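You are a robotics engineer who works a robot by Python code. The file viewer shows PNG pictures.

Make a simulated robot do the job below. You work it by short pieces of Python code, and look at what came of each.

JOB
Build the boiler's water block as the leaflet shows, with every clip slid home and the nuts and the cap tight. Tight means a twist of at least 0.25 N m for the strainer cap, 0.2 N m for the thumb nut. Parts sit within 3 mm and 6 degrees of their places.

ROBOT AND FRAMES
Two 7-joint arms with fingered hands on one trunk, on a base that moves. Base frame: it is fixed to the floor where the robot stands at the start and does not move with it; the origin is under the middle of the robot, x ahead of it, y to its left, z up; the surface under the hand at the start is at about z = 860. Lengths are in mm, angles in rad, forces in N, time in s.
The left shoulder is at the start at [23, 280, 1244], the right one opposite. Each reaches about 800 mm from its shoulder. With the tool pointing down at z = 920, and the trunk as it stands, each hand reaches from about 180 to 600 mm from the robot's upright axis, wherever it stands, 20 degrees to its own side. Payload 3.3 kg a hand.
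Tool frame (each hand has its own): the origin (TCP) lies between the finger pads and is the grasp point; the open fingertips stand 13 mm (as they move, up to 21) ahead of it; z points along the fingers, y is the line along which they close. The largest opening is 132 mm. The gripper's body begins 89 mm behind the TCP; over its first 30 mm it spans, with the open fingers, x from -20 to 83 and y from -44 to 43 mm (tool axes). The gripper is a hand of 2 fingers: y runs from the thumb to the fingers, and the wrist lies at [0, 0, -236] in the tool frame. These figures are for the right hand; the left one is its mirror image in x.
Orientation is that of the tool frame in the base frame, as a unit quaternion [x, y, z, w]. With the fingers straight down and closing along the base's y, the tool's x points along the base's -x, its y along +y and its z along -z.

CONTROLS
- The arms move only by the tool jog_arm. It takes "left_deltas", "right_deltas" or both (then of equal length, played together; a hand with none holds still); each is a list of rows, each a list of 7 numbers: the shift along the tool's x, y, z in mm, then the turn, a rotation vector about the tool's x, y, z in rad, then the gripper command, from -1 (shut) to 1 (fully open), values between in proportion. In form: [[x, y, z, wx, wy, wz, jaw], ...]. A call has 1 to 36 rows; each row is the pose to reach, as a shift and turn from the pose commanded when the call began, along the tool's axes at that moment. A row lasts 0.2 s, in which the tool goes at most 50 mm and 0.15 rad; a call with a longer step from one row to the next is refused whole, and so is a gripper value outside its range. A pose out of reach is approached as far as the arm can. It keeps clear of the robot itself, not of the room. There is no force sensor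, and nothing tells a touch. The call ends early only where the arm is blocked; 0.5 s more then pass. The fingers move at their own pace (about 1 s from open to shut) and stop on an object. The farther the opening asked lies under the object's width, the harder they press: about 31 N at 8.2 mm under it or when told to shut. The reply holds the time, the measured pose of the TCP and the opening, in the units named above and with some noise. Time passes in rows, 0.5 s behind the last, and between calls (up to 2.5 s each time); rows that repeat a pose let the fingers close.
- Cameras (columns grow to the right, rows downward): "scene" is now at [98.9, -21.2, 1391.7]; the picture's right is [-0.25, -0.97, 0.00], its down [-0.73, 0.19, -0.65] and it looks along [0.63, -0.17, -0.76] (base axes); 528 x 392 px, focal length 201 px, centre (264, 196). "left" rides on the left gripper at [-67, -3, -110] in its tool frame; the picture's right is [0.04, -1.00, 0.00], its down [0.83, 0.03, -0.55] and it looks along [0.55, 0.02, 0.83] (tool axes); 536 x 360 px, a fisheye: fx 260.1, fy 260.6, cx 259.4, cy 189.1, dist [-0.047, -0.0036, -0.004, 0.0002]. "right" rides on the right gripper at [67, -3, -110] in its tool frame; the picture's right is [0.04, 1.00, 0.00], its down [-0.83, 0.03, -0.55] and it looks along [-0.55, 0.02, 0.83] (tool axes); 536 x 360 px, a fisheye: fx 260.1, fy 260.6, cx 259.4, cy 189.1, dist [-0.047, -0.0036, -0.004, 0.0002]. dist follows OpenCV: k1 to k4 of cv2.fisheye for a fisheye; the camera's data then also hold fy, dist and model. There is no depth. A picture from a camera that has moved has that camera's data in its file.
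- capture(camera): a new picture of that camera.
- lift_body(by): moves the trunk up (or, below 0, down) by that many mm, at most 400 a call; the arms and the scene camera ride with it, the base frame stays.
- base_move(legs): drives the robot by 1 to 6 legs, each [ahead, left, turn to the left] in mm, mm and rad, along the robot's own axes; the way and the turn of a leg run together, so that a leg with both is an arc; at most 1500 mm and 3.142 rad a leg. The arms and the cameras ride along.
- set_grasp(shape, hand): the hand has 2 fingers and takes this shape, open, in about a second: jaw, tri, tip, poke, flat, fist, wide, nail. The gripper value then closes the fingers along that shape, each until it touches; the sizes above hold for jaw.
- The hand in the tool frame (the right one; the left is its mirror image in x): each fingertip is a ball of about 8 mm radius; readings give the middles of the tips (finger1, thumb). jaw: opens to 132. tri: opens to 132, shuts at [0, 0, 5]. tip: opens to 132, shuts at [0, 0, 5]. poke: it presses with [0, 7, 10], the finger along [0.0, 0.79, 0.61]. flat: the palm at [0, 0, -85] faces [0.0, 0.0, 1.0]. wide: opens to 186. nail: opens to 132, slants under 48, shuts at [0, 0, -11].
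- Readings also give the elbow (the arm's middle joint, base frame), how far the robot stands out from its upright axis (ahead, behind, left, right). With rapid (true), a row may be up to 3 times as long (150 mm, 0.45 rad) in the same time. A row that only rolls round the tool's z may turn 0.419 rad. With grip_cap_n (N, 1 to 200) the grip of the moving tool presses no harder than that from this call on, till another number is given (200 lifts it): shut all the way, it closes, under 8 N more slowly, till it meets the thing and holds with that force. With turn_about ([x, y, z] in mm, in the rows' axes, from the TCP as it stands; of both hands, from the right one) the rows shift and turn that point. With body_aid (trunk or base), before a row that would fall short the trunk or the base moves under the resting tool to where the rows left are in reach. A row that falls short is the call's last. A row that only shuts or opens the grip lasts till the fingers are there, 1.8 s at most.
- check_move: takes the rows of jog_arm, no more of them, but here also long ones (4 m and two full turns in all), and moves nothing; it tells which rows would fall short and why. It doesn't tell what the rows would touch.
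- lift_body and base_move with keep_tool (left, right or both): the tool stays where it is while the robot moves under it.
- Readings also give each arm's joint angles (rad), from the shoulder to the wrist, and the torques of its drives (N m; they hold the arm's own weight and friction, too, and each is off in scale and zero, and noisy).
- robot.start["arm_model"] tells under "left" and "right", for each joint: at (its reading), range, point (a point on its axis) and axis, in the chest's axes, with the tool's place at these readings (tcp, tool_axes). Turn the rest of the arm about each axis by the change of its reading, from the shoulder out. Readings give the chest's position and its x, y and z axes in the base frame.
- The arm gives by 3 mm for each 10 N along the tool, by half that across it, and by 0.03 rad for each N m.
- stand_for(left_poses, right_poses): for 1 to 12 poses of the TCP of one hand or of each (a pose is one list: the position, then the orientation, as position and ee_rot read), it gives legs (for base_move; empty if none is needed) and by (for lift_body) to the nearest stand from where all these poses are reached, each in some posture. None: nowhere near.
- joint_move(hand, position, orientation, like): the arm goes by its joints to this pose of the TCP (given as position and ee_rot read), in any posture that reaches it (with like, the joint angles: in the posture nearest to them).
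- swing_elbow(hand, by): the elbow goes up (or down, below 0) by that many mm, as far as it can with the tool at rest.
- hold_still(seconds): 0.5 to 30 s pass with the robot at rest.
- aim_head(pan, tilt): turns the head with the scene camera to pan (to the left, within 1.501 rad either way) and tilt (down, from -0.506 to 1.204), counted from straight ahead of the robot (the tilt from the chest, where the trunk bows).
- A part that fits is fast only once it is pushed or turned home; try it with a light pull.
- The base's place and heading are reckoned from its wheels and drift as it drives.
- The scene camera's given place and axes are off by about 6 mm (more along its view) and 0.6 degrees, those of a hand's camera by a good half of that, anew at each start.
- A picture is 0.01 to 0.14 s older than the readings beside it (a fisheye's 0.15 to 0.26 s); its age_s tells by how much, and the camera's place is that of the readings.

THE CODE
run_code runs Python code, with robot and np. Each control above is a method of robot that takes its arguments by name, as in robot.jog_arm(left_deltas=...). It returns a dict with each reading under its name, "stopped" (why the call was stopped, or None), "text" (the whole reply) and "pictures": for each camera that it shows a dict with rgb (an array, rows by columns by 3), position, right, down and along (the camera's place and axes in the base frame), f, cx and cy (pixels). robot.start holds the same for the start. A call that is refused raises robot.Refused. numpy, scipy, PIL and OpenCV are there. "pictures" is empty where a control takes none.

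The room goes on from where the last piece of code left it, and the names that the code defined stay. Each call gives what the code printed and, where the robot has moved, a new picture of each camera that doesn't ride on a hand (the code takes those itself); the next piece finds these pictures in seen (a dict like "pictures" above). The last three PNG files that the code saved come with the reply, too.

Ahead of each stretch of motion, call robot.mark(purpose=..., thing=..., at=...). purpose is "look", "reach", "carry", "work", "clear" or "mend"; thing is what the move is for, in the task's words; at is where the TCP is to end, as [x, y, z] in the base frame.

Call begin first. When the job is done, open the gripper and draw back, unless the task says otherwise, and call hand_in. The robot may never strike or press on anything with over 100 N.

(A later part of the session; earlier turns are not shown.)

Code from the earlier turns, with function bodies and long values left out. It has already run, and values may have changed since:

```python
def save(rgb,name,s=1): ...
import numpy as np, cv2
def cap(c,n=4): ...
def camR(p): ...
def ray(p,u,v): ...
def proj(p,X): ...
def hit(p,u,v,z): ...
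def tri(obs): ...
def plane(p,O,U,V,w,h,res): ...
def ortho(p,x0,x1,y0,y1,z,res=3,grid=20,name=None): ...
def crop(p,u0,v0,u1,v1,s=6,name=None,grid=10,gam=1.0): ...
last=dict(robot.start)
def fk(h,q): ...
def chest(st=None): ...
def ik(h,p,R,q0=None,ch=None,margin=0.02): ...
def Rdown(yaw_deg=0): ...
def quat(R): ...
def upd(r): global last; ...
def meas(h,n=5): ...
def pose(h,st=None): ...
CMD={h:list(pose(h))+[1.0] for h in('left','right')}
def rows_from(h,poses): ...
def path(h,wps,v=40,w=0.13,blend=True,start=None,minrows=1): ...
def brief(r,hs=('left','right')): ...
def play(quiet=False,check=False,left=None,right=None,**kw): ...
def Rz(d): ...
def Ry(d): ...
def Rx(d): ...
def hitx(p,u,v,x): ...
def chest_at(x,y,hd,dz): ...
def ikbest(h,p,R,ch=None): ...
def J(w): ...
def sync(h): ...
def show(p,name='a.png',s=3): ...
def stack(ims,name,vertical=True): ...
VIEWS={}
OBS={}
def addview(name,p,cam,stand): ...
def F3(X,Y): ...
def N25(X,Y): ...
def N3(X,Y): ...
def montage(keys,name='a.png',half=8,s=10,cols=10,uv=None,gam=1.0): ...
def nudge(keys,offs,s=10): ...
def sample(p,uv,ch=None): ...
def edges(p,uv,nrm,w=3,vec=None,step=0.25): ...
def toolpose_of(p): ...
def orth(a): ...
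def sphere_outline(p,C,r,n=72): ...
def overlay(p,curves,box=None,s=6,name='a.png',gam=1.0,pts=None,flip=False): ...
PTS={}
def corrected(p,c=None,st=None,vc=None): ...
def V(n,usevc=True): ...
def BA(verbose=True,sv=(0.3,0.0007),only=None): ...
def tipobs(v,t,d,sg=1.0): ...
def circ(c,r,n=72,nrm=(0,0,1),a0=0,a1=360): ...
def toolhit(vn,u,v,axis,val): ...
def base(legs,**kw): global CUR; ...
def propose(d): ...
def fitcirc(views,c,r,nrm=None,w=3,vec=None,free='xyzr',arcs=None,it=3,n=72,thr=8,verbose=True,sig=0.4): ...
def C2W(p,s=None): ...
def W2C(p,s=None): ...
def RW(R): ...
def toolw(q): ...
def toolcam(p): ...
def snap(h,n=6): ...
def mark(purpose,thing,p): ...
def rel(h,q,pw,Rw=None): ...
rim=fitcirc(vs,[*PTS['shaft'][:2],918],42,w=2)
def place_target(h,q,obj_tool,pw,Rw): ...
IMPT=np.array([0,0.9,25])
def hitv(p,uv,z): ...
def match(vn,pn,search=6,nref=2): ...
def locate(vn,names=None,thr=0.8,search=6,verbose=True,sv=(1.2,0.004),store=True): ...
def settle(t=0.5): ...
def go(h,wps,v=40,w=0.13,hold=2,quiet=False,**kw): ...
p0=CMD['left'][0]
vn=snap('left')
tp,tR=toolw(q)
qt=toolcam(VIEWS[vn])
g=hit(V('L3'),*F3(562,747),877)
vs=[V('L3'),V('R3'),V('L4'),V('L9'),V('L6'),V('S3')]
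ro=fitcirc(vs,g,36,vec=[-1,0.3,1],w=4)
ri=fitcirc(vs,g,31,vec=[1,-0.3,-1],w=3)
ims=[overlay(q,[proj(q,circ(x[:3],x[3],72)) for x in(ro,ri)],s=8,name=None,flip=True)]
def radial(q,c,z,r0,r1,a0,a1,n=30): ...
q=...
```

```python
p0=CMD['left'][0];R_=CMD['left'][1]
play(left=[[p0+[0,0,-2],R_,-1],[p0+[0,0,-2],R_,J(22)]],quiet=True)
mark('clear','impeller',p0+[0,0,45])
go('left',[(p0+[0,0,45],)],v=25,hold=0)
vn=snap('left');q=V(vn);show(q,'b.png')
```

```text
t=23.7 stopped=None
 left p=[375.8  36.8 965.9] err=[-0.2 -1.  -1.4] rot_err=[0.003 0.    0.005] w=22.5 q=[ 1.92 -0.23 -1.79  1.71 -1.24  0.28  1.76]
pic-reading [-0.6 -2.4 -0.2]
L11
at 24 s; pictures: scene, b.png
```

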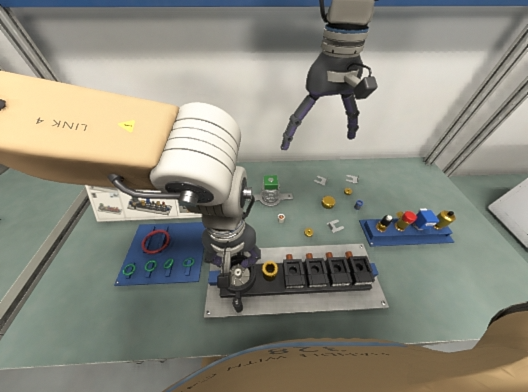

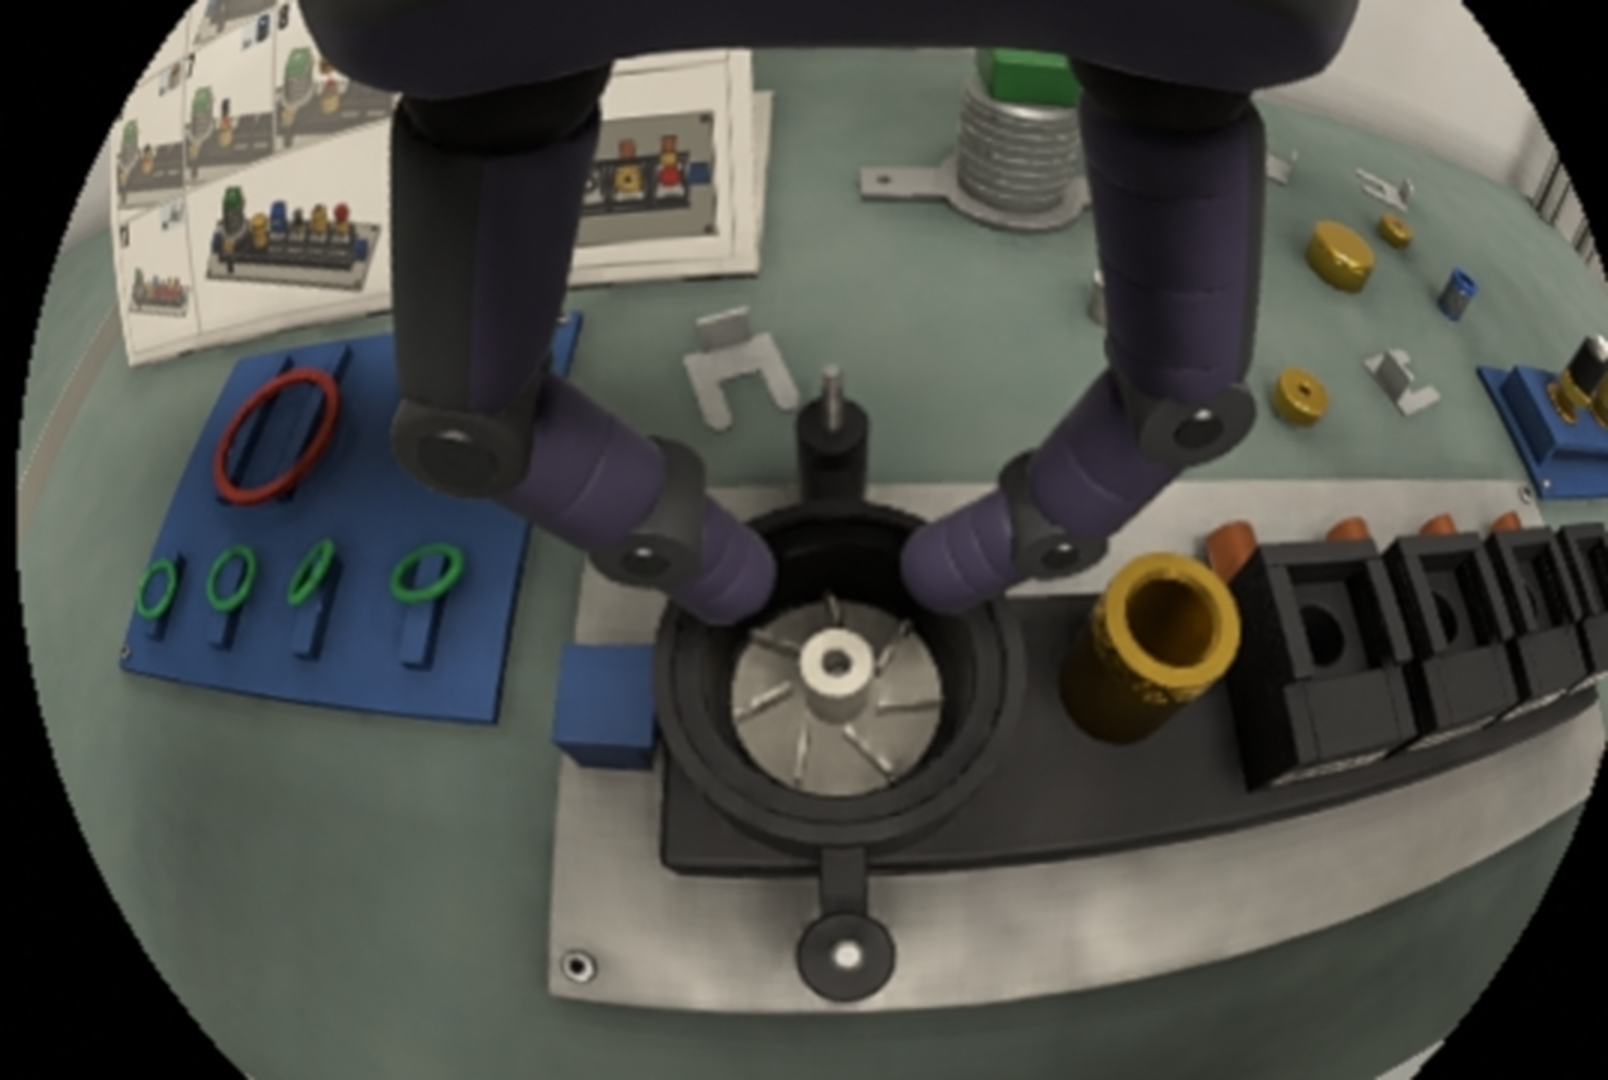

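```python
q=locate('L11');print(toolw(q)[0])
h2=fitcirc([q],[375.1,36,913],8.0,free='xyz',w=3,vec=[-1,-1,-1]);d=fitcirc([q],[375.1,36,892],26.1,free='xyz',vec=[-1,-1,-1],w=3,arcs=[[(-130,110)]])
print(proj(q,[[375.1,36,z] for z in(911,913,915)]),F3(836,663))
RED=np.array([536.7,246.7,875])
mark('reach','red seal',W2C(RED+[0,0,8]))
p1,R1=rel('left',q,RED+[0,0,32]);R1=RW(Rdown(169))
go('left',[(p1+[-50,-65,45],R1,J(88)),(p1,R1,J(88))],v=40)
vn=snap('left');q=locate(vn);print(toolw(q))
ro=fitcirc([q],[*RED[:2],877],36.2,vec=[-1,0.3,1],w=4,free='xy');ri=fitcirc([q],[*RED[:2],877],30.7,vec=[1,-0.3,-1],w=3,free='xy')
overlay(q,[proj(q,circ(x[:3],x[3],72)) for x in(ro,ri)],(140,50,380,230),6,'a.png',flip=True)
```

```text
L11 corr [ 0.2  0.4 -1.2] [-1.1 -1.3 -0.2] brass:0.3 earL:0.1 g1:0.2 g2:0.3 nut1:0.4 scrFR:0.2 scrNL:0.3 studF:0.6 studN:0.3 trayNL:0.2
[374.297  36.396 964.67 ]
circle [374.02  36.47 917.95   8.  ] [0. 0.] n [72] med 0.12
circle [374.85  36.28 894.42  26.1 ] [0. 0.] n [46] med 0.13
[[256.361 136.582]
 [256.351 137.678]
 [256.341 138.796]] (256.8333333333333, 138.5)
t=26.9 stopped=None
 left p=[535.9 249.1 909.5] err=[-2.7  1.1 -0.1] rot_err=[-0.    -0.004  0.003] w=86.3 q=[ 1.84  0.28 -2.16  1.48 -1.07  0.28  1.01]
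pic-reading [-0.2 -3.2 -1.7]
L12
L12 corr [ 0.5  0.8 -0.3] [-0.2 -2.   2.9] earR:0.1 scrFL:0.1
(array([534.805, 249.229, 908.517]), array([[ 0.983, -0.185,  0.005],
       [-0.185, -0.983,  0.   ],
       [ 0.005, -0.001, -1.   ]]))
circle [535.37 246.49 877.    36.2 ] [0. 0.] n [72] med 0.21
circle [535.55 246.72 877.    30.7 ] [0. 0.] n [45] med 0.39
at 27 s; pictures: scene, a.png
```

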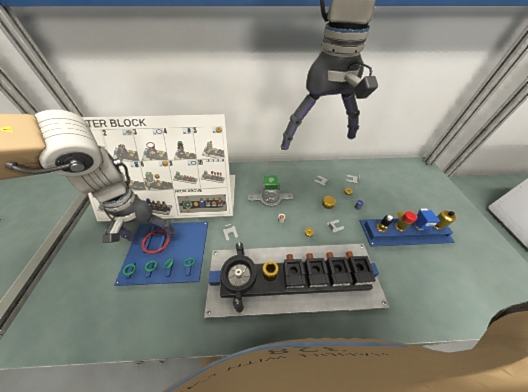

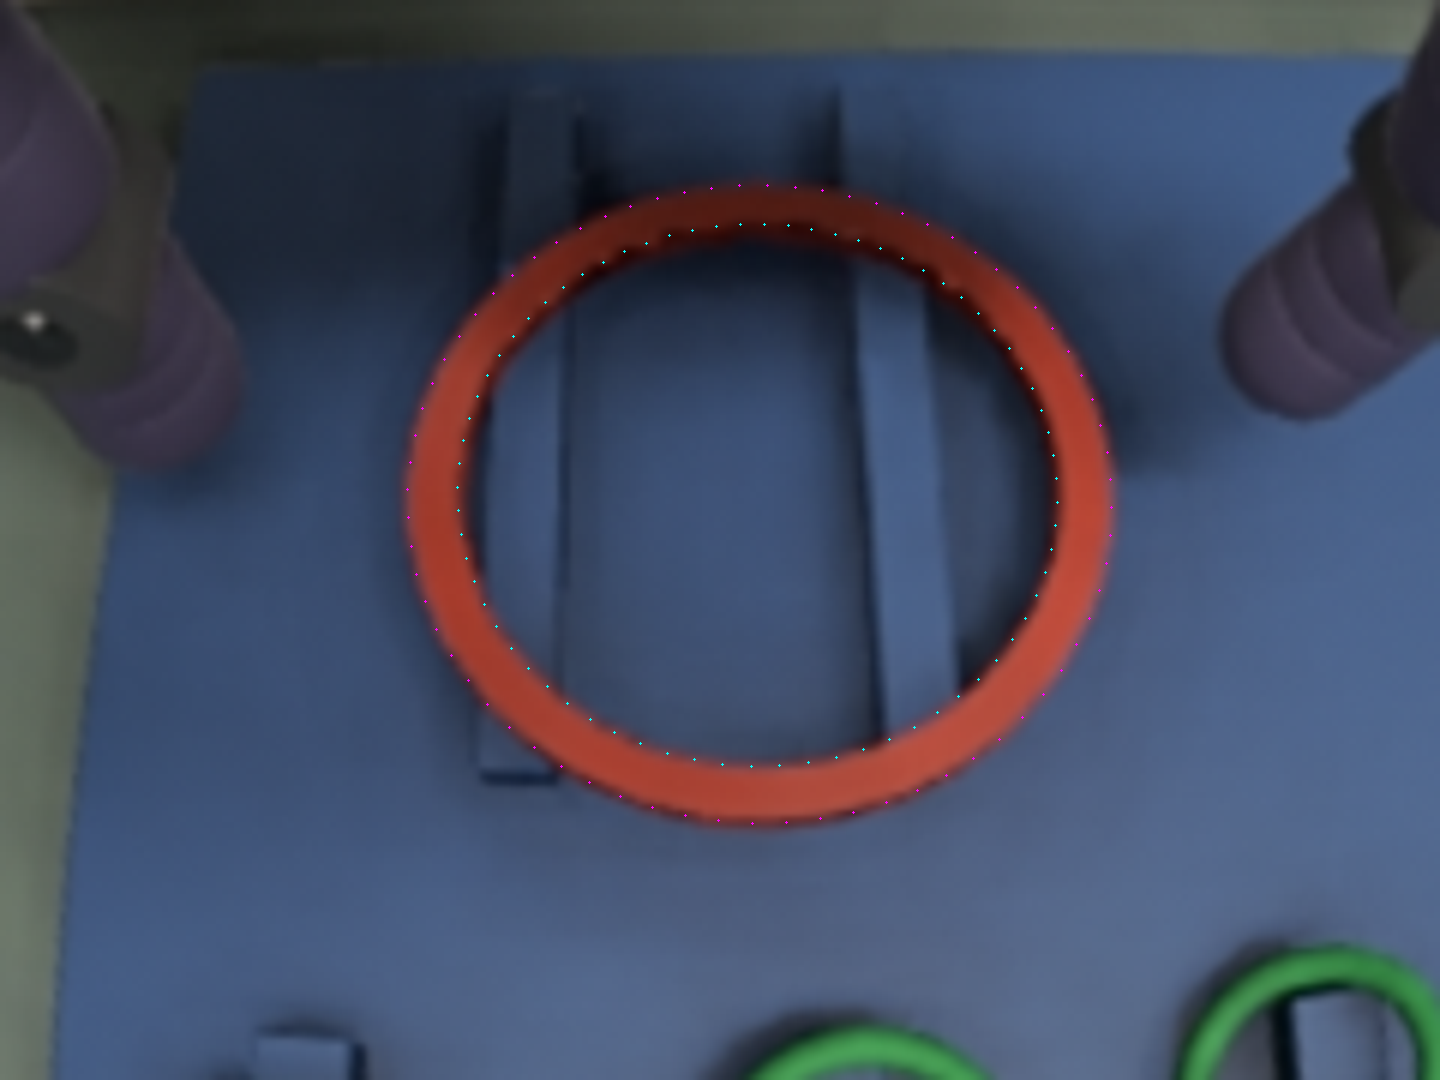

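```python
p1,R1=rel('left',q,[535.7,246.6,882.0])
go('left',[(p1,R1)],v=15)
vn=snap('left');q=locate(vn);print(toolw(q)[0],last['left_fingertips'])
qt=toolcam(VIEWS[vn])
ro=fitcirc([qt],[0,0,5],36.1,vec=[-1,0.3,1],w=5,free='xyz',arcs=[[(-70,70),(110,250)]])
ro2=fitcirc([V('L12'),q,V('L3'),V('L4')],[535.7,246.6,876.5],36.1,vec=[-1,0.3,1],w=3,free='xyzr',arcs=[[(-70,70),(110,250)],[(-70,70),(110,250)],[(-70,130)],[(30,160)]])
overlay(qt,[proj(qt,circ(ro[:3],ro[3],72))]+[sphere_outline(qt,np.array(t),8,24) for t in last['left_fingertips']],(140,80,380,250),6,'a.png',flip=True)
```

```text
t=28.3 stopped=None
 left p=[538.  245.3 881.8] err=[-1.5 -0.  -1.3] rot_err=[-0.    -0.004  0.003] w=86.3 q=[ 1.77  0.25 -2.17  1.42 -1.04  0.25  0.99]
pic-reading [ 0.6  0.  -1.4]
L13
too few {'scrFL': array([ 24.127, 127.995])}
[536.524 246.024 881.081] [[-0.5, 51.9, 4.2], [0.2, -53.3, 5.4]]
circle [-1.43 -0.69  3.94 36.1 ] [0. 0.] n [56] med 0.28
circle [536.04 246.49 875.62  36.68] [0. 0.] n [56, 54, 40, 26] med 0.27
at 28 s; pictures: scene, a.png
```

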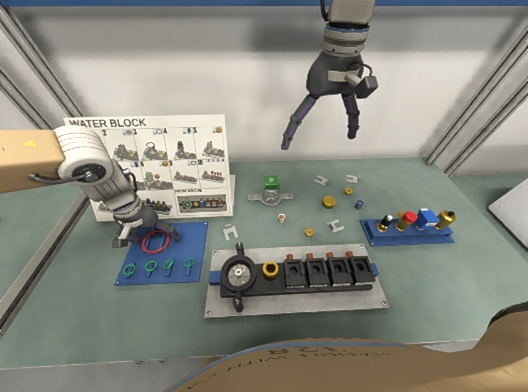

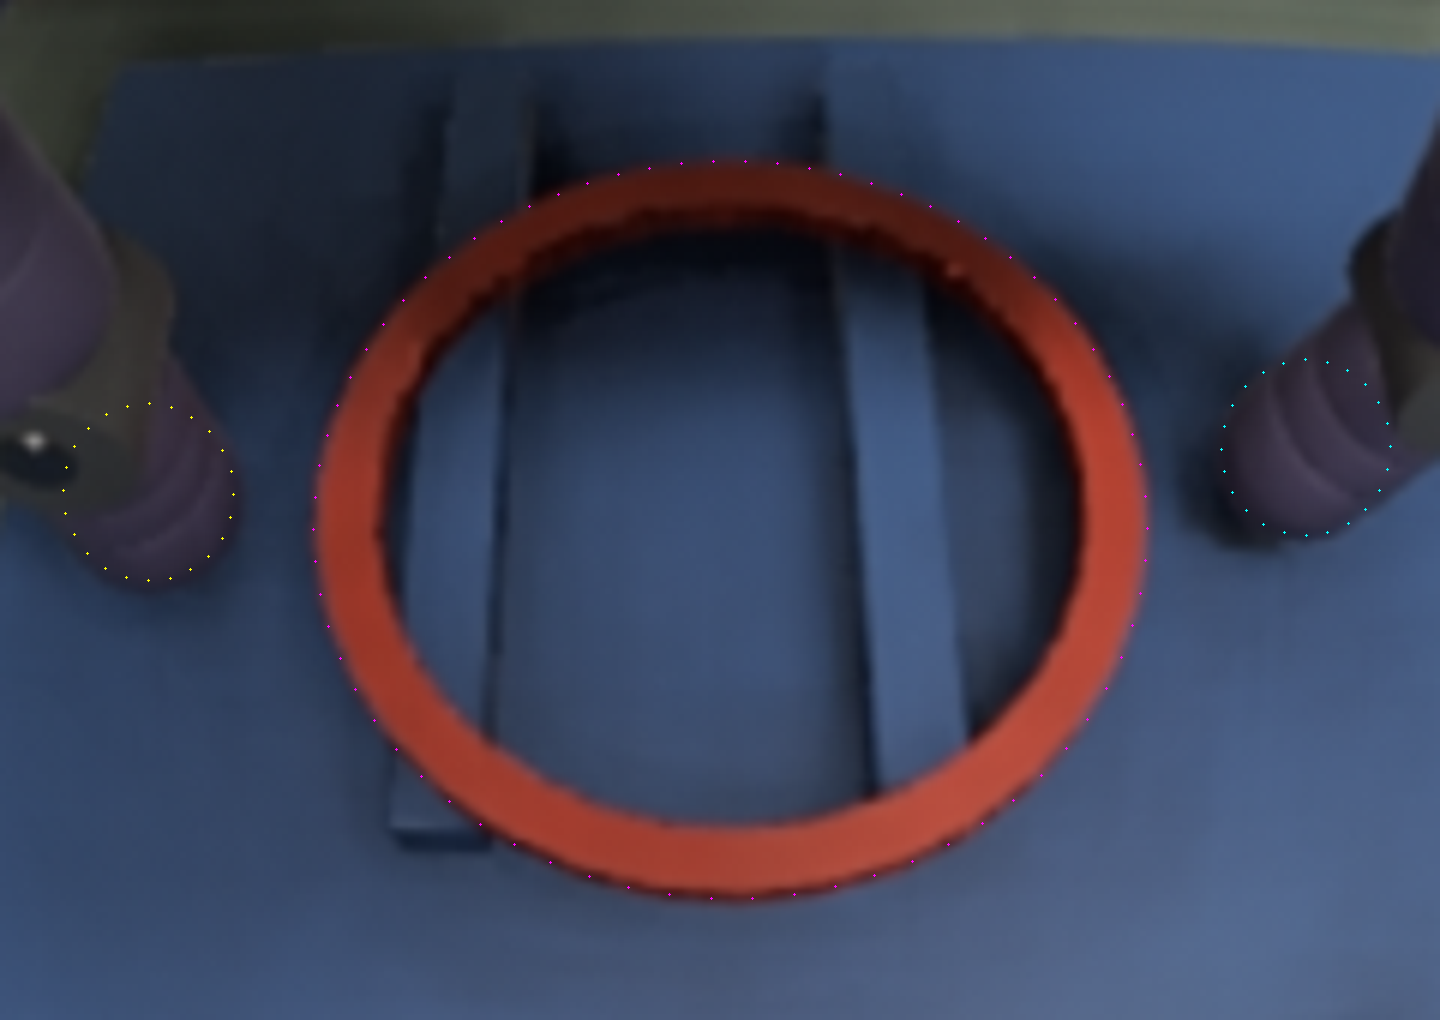

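```python
p1=CMD['left'][0]+CMD['left'][1]@[-0.7,-0.4,0];R1=CMD['left'][1]
play(left=[[p1,R1,J(80)],[p1,R1,-1]],grip_cap_n=6)
print(last['left_fingertips'])
assert 66<last['left_width']<75
over=W2C([375.0,35.7,948]);Rr=RW(Rdown(150))
mark('carry','red seal',W2C([375,35.7,931]))
go('left',[(p1+[-5,-5,30],),(over+[110,130,22],),(over+[10,12,15],Rr),(over,Rr)],v=35)
vn=snap('left');q=locate(vn);print(toolw(q));show(q,'b.png')
qt=toolcam(VIEWS[vn])
ro=fitcirc([qt],[0,0,5],36.3,vec=[-1,0.3,1],w=5,free='xyz',arcs=[[(-70,70),(110,250)]])
```

```text
t=29.8 stopped=None
 left p=[536.6 244.7 881.1] err=[-2.3 -1.2 -2. ] rot_err=[-0.    -0.004  0.003] w=68.4 q=[ 1.77  0.26 -2.17  1.43 -1.04  0.25  1.  ]
[[-0.2, 39.9, 4.9], [0.0, -45.6, 4.9]]
t=33.4 stopped=None
 left p=[375.   35.  946.1] err=[-1.6 -0.2 -1.9] rot_err=[-0.006 -0.     0.007] w=67.2 q=[ 1.9  -0.25 -1.86  1.71 -1.16  0.24  1.45]
pic-reading [ 0.2 -0.2 -1.5]
L14
L14 corr [ 0.7 -1.5  0.5] [ 1.6 -2.2 -1.8] earL:0.2 earR:0.5 g2:0.3 scrFR:0.1 scrNL:0.3 studN:0.2
(array([374.441,  34.061, 945.9  ]), array([[ 0.868, -0.497,  0.004],
       [-0.497, -0.868, -0.004],
       [ 0.005,  0.002, -1.   ]]))
circle [-0.1  -1.99  3.76 36.3 ] [0. 0.] n [56] med 0.29
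at 33 s; pictures: scene, b.png
```

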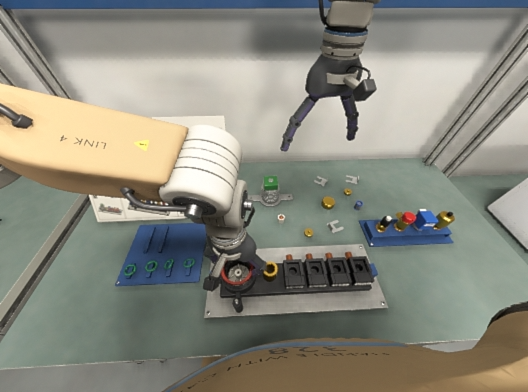

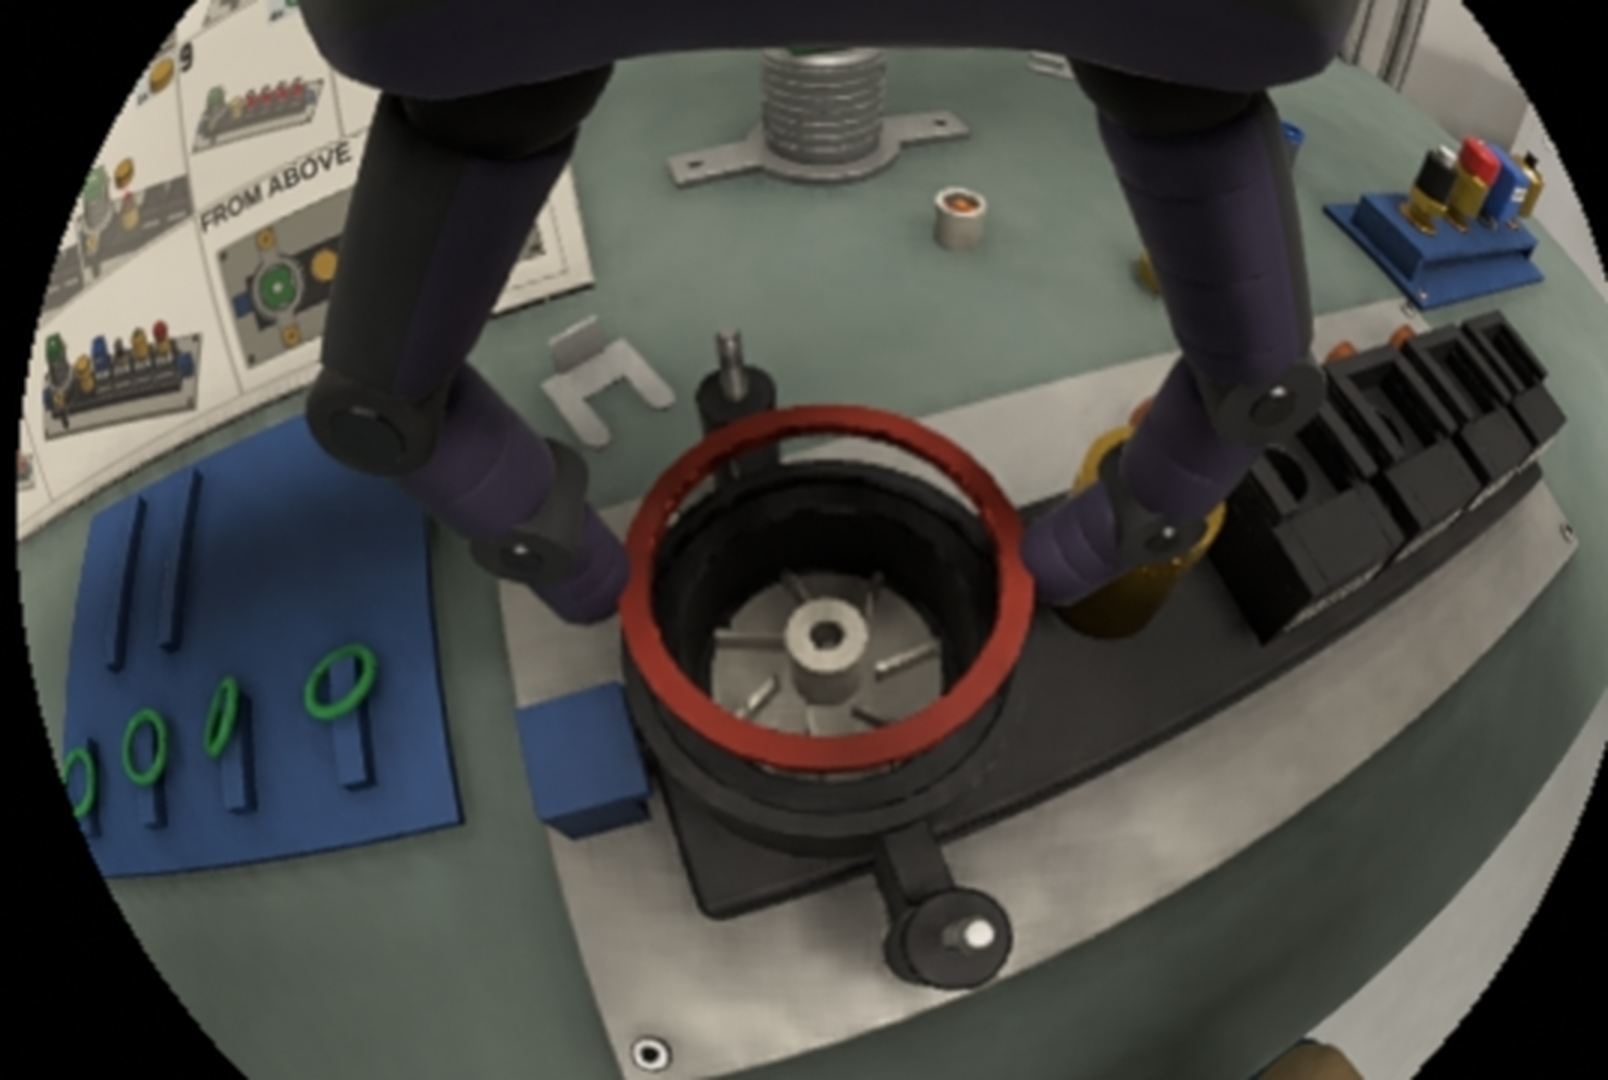

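```python
rt=fitcirc([qt],ro[:3],36.3,vec=[-1,0.3,1],w=3,free='xyzab',arcs=[[(-75,75),(105,255)]])
rti=fitcirc([qt],ro[:3],31,vec=[1,-0.3,-1],w=2,free='xyr',arcs=[[(0,360)]])
hub=fitcirc([q],[375.1,36,915],8.0,free='xy',w=3,vec=[-1,-1,-1])
tp,tR=toolw(q)
p1,R1=rel('left',q,np.array([375.1,35.8,928.8])-tR@ro[:3])
go('left',[(p1,R1)],v=8)
vn=snap('left');q=locate(vn);tp,tR=toolw(q)
qt=toolcam(VIEWS[vn]);ro=fitcirc([qt],ro[:3],36.3,vec=[-1,0.3,1],w=3,free='xyz',arcs=[[(-70,70),(110,250)]])
print(tp,tp+tR@ro[:3])
hub=fitcirc([q],[375.1,36,915],8.0,free='xy',w=3,vec=[-1,-1,-1])
rim7=fitcirc([q],rim[:3],rim[3],free='xy',w=3,arcs=[[(70,230)]],thr=3)
overlay(q,[proj(q,circ(np.r_[rim[:2],z],r,72)) for z,r in((918.2,42),(918.2,37.5))]+[proj(qt,circ(ro[:3],ro[3],72))],(160,60,360,240),7,'a.png',flip=True,gam=0.55)
```

```text
circle [ 0.12 -2.02  4.39 36.3 ] [0.016 0.001] n [60] med 0.18
circle [-0.8  -2.04  3.76 29.89] [0. 0.] n [58] med 0.24
circle [374.99  35.93 915.     8.  ] [0. 0.] n [72] med 0.22
t=34.6 stopped=None
 left p=[376.   34.7 932.1] err=[-0.3 -0.4 -2.6] rot_err=[-0.007 -0.002  0.007] w=67.2 q=[ 1.86 -0.26 -1.89  1.7  -1.15  0.21  1.44]
pic-reading [-0.1 -0.8 -0.4]
L15
L15 corr [-0.3 -0.5  0.6] [ 2.5 -0.  -2. ] earL:0.2 earR:0.7 g2:0.2 scrFR:0.3 scrNL:0.5 studN:0.3
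circle [-0.09 -1.9   3.73 36.3 ] [0. 0.] n [56] med 0.22
[374.026  34.525 932.351] [374.903  36.201 928.613]
circle [375.02  35.77 915.     8.  ] [0. 0.] n [72] med 0.25
circle [374.75  35.48 918.24  41.98] [0. 0.] n [24] med 0.17
at 35 s; pictures: scene, a.png
```

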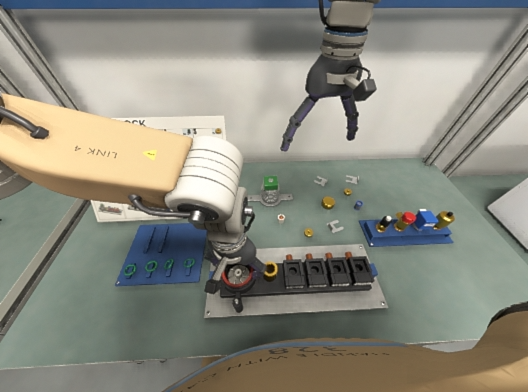

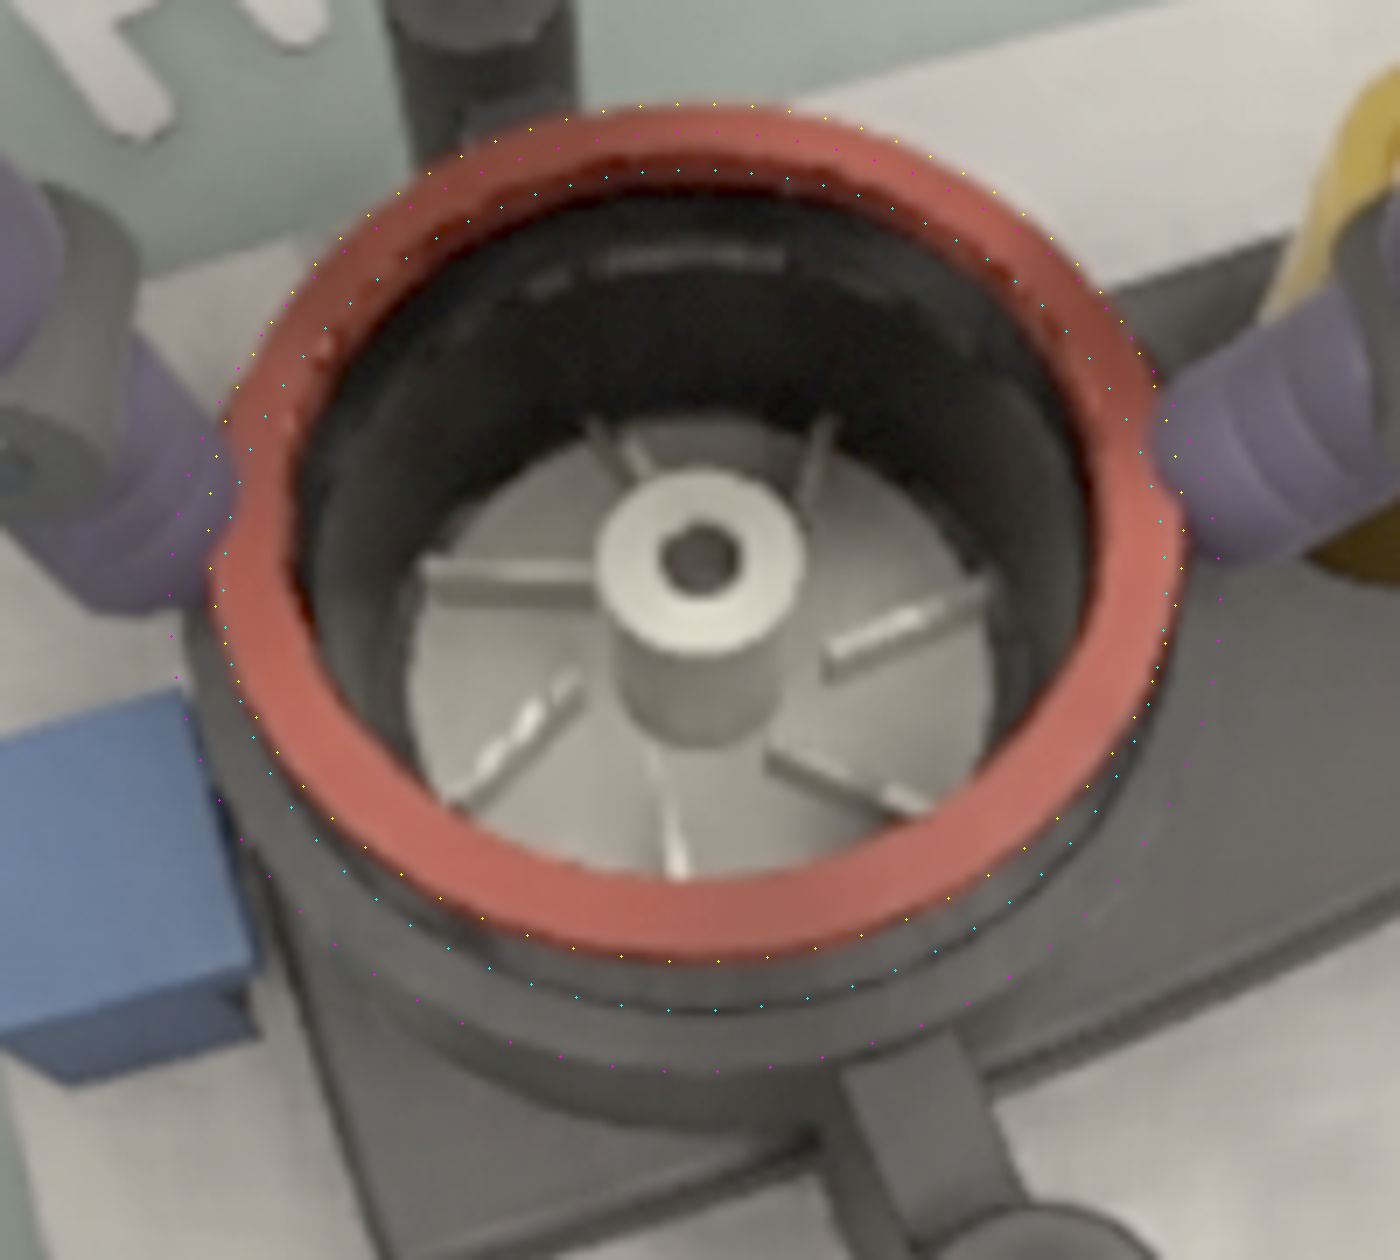

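```python
p1=CMD['left'][0]+[0,0,-0.6];R1=CMD['left'][1]
play(left=[[p1,R1,-1]]*2,grip_cap_n=2)
print(last['left_fingertips'])
vn=snap('left');q=locate(vn);tp,tR=toolw(q)
qt=toolcam(VIEWS[vn]);ro=fitcirc([qt],ro[:3],36.3,vec=[-1,0.3,1],w=4,free='xyz',arcs=[[(-70,70),(110,250)]])
print(tp,tp+tR@ro[:3])
hub=fitcirc([q],[375.1,36,915],8.0,free='xy',w=3,vec=[-1,-1,-1])
overlay(q,[proj(q,circ(np.r_[rim[:2],z],r,72)) for z,r in((918.2,42),(918.2,37.5))]+[proj(qt,circ(ro[:3],ro[3],72))],(160,60,360,240),7,'a.png',flip=True,gam=0.55)
```

```text
t=35.5 stopped=None
 left p=[376.1  34.8 932.2] err=[-0.2 -0.3 -1.9] rot_err=[-0.007 -0.002  0.007] w=68.2 q=[ 1.86 -0.26 -1.89  1.7  -1.15  0.21  1.44]
[[0.1, 40.3, 6.0], [0.0, -44.6, 5.0]]
pic-reading [-0.2 -0.8 -0.4]
L16
L16 corr [-0.3 -0.5  0.5] [ 3.  -0.2 -2. ] earL:0.2 earR:0.6 g2:0.2 scrFR:0.3 scrNL:0.5 studN:0.3
circle [-0.13 -2.07  4.16 36.3 ] [0. 0.] n [56] med 0.22
[374.161  34.686 932.357] [375.084  36.531 928.192]
circle [374.98  35.72 915.     8.  ] [0. 0.] n [72] med 0.21
at 35 s; pictures: scene, a.png
```

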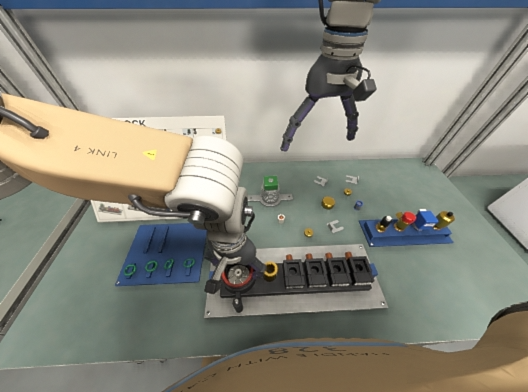

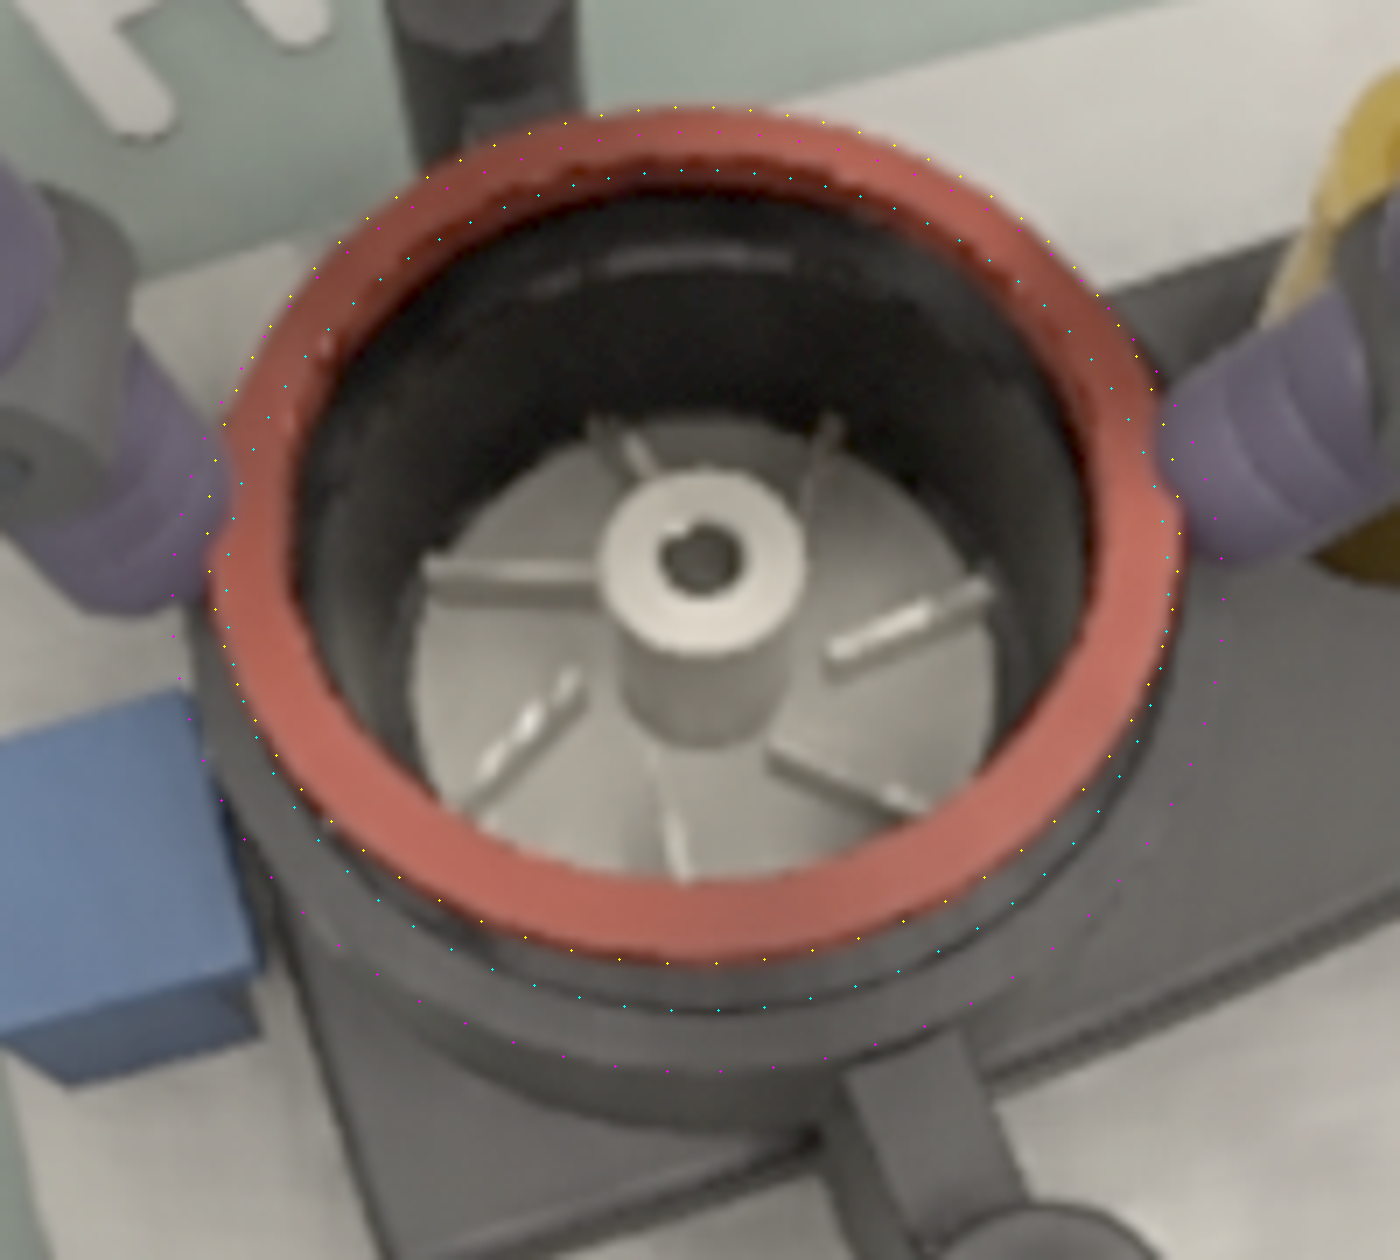

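```python
p1=CMD['left'][0];R1=CMD['left'][1]
play(left=[[p1,R1,J(80)]],quiet=True)
mark('clear','red seal',p1+[0,0,35])
go('left',[(p1+[0,0,35],)],v=25,hold=1)
vn=snap('left');q=locate(vn)
ro=fitcirc([q],[375,35.7,917],36.3,vec=[-1,0.3,1],w=4,free='xyzab')
overlay(q,[proj(q,circ(ro[:3],ro[3],36,(ro[4],ro[5],1)))],(170,50,350,210),7,'a.png',flip=True,gam=0.55)
```

```text
t=37.4 stopped=None
 left p=[375.9  34.4 967.3] err=[-0.4 -0.7 -1.8] rot_err=[-0.007 -0.002  0.007] w=80.2 q=[ 1.94 -0.23 -1.81  1.72 -1.2   0.28  1.45]
pic-reading [-1.  -0.8 -0.3]
L17
L17 corr [-0.3  0.7 -1.7] [ 0.5 -2.7 -2.6] earL:0.1 earR:0.3 g2:0.2 scrFR:0.1 scrNL:0.2 studF:0.4 studN:0.2
circle [375.01  36.95 919.79  36.3 ] [-0.006  0.018] n [72] med 0.18
at 37 s; pictures: scene, a.png
```

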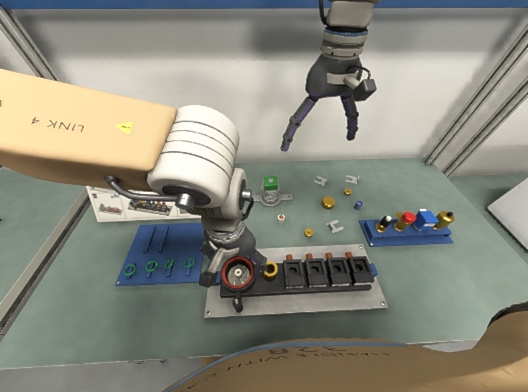

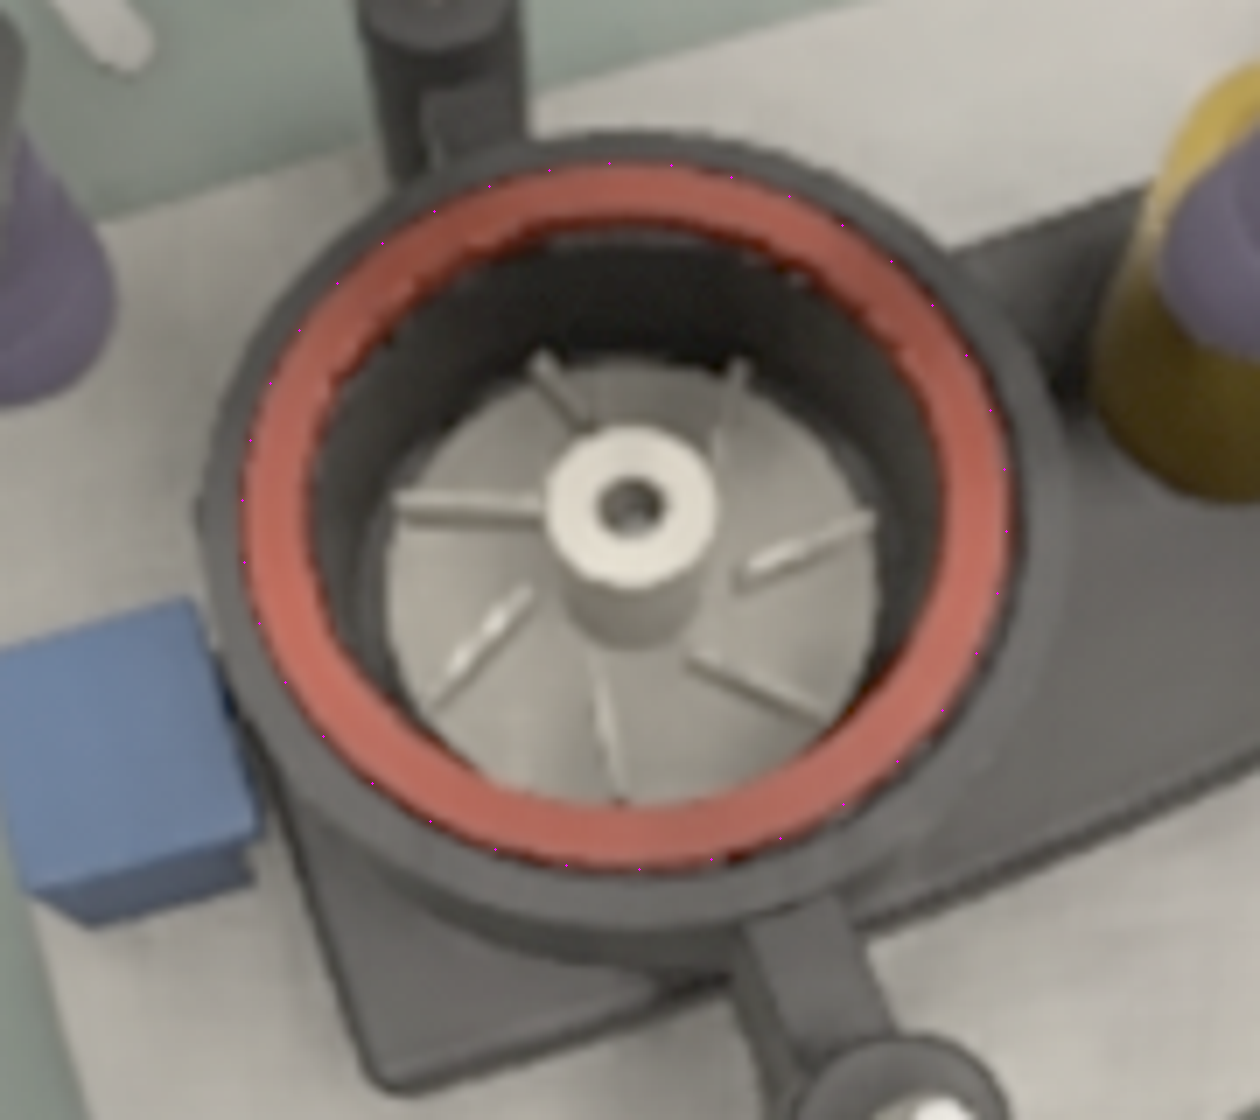

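```python
print(PTS['mtop'],PTS['earL'],PTS['earR'],(PTS['earL']+PTS['earR'])/2,np.linalg.norm(PTS['earL']-PTS['earR']),np.degrees(np.arctan2(*(PTS['earL']-PTS['earR'])[[1,0]])))
print(PTS['studF'],PTS['studN'],np.linalg.norm(PTS['studF']-PTS['studN']),np.degrees(np.arctan2(*(PTS['studF']-PTS['studN'])[[1,0]])))
stack([ortho(V('R3'),585,660,-155,-80,947,8,10),ortho(V('L3'),585,660,-155,-80,947,8,10)],'a.png',False)
stack([crop(V('L4'),30,220,130,340,7).rotate(180),crop(V('L6'),150,270,270,360,7).rotate(180)],'b.png',False)
MOT=np.array([622.2,-116.7,947])
hov=W2C(MOT+[0,0,25]);Rm_=RW(Rdown(-12))
play(right=path('right',[(hov,Rm_,J(62)),(hov+[0,0,-32],),(hov+[0,0,50],),(W2C([375,36,1035]),RW(Rdown(78))),(W2C([375,36,995]),)]),check=True)
```

```text
[ 622.648 -116.457  947.045] [635.549 -52.233 864.335] [ 607.778 -181.615  863.821] [ 621.663 -116.924  864.078] 132.32929375699774 77.88593304016588
[439.905  21.857 937.427] [310.496  49.833 937.757] 132.39856547754937 -12.198975127606813
right hand would fall short: row 19, 20, 21, 22, 23, 24 (row 19: the arm would meet the other arm; short by 18.0 mm and 0.087 rad; the last pose is in reach with the trunk moved by -250.0 mm; with body_aid the robot looks for a place from which the rows are in reach)
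right fingertips at the last pose, as now bent (base frame): [[302.0, 51.0, 991.0], [447.0, 20.0, 991.0]]
at 37 s; pictures: scene, a.png, b.png
```

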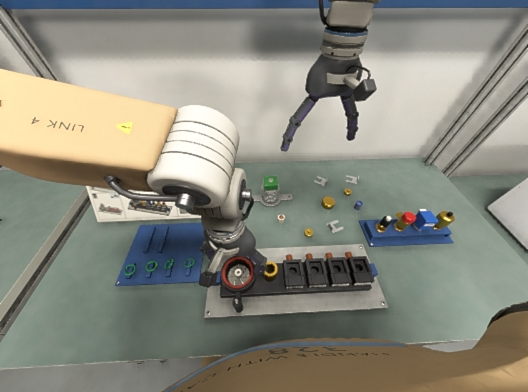

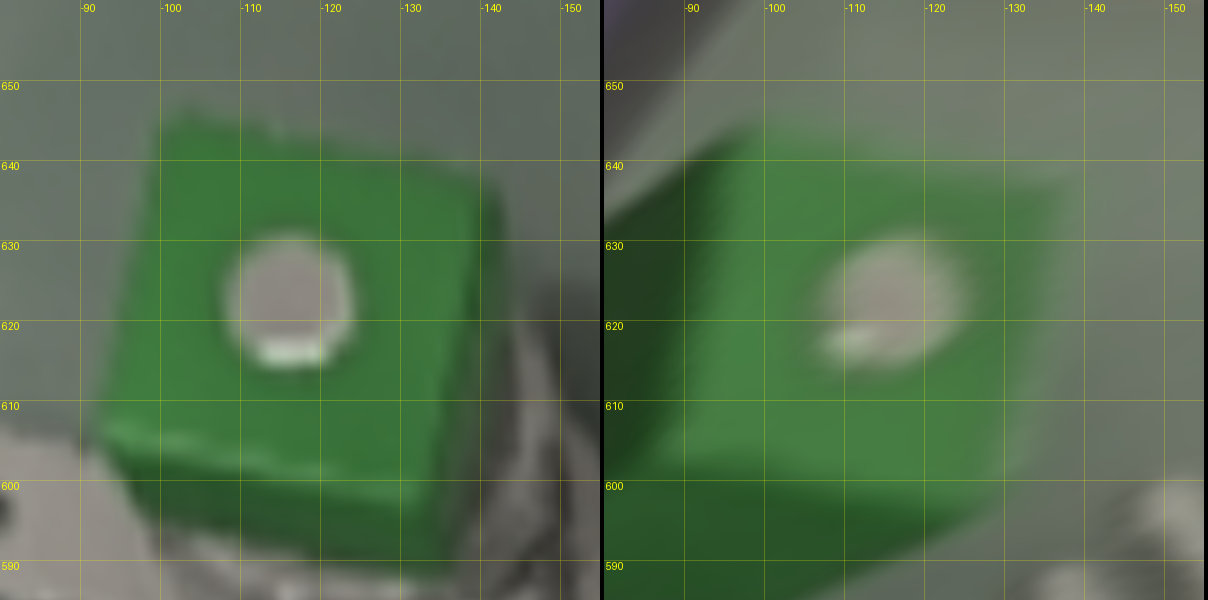

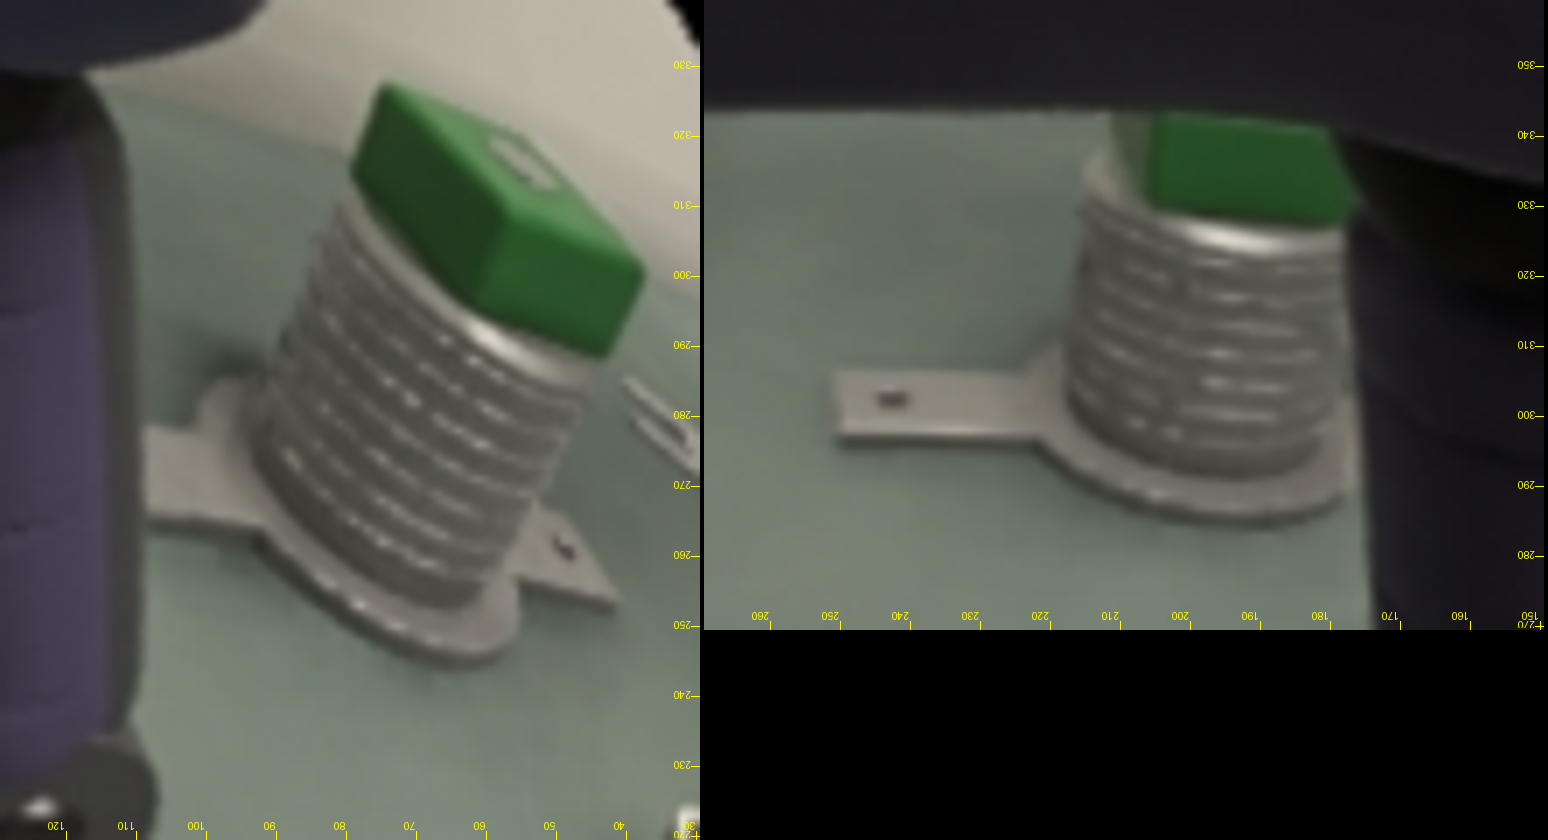

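```python
YAW=-12.15
sync('right')
hov=W2C(MOT+[0,0,25]);Rm_=RW(Rdown(YAW))
park=W2C([445,265,1000])
sl=path('left',[(CMD['left'][0]+[15,50,25],),(park,RW(Rdown(168)),J(44))],v=45)
sr=path('right',[(hov+[-25,-14,55],Rm_,J(62)),(hov,Rm_,J(62))],v=40);sr+= [sr[-1]]*2
mark('reach','pump motor',hov+[0,0,-27])
play(left=sl,right=sr)
vn=snap('right');q=locate(vn);print(toolw(q));show(q,'b.png')
ortho(q,585,660,-155,-80,946,10,10,'a.png')
```

```text
t=40.7 stopped=None
 left p=[ 443.8  264.2 1000.8] err=[-3.  -0.2  0.8] rot_err=[0.    0.002 0.006] w=42.7 q=[ 2.06  0.51 -1.96  2.04 -1.26  0.3   1.3 ]
 right p=[ 621.5 -116.   974.4] err=[-2.1  1.5  2.4] rot_err=[-0.008  0.003  0.005] w=61.4 q=[ 1.84 -0.16 -2.5   0.67 -1.07  0.89  1.16]
pic-reading [1.5 0.2 0.5]
R18
R18 corr [ 1.4 -1.4 -1.1] [-0.3 -3.4 -0.6] earL:0.1 earR:0.2 mtop:0.1
(array([ 622.671, -116.55 ,  973.815]), array([[-0.978,  0.207,  0.001],
       [ 0.207,  0.978, -0.007],
       [-0.003, -0.007, -1.   ]]))
at 41 s; pictures: scene, b.png, a.png
```

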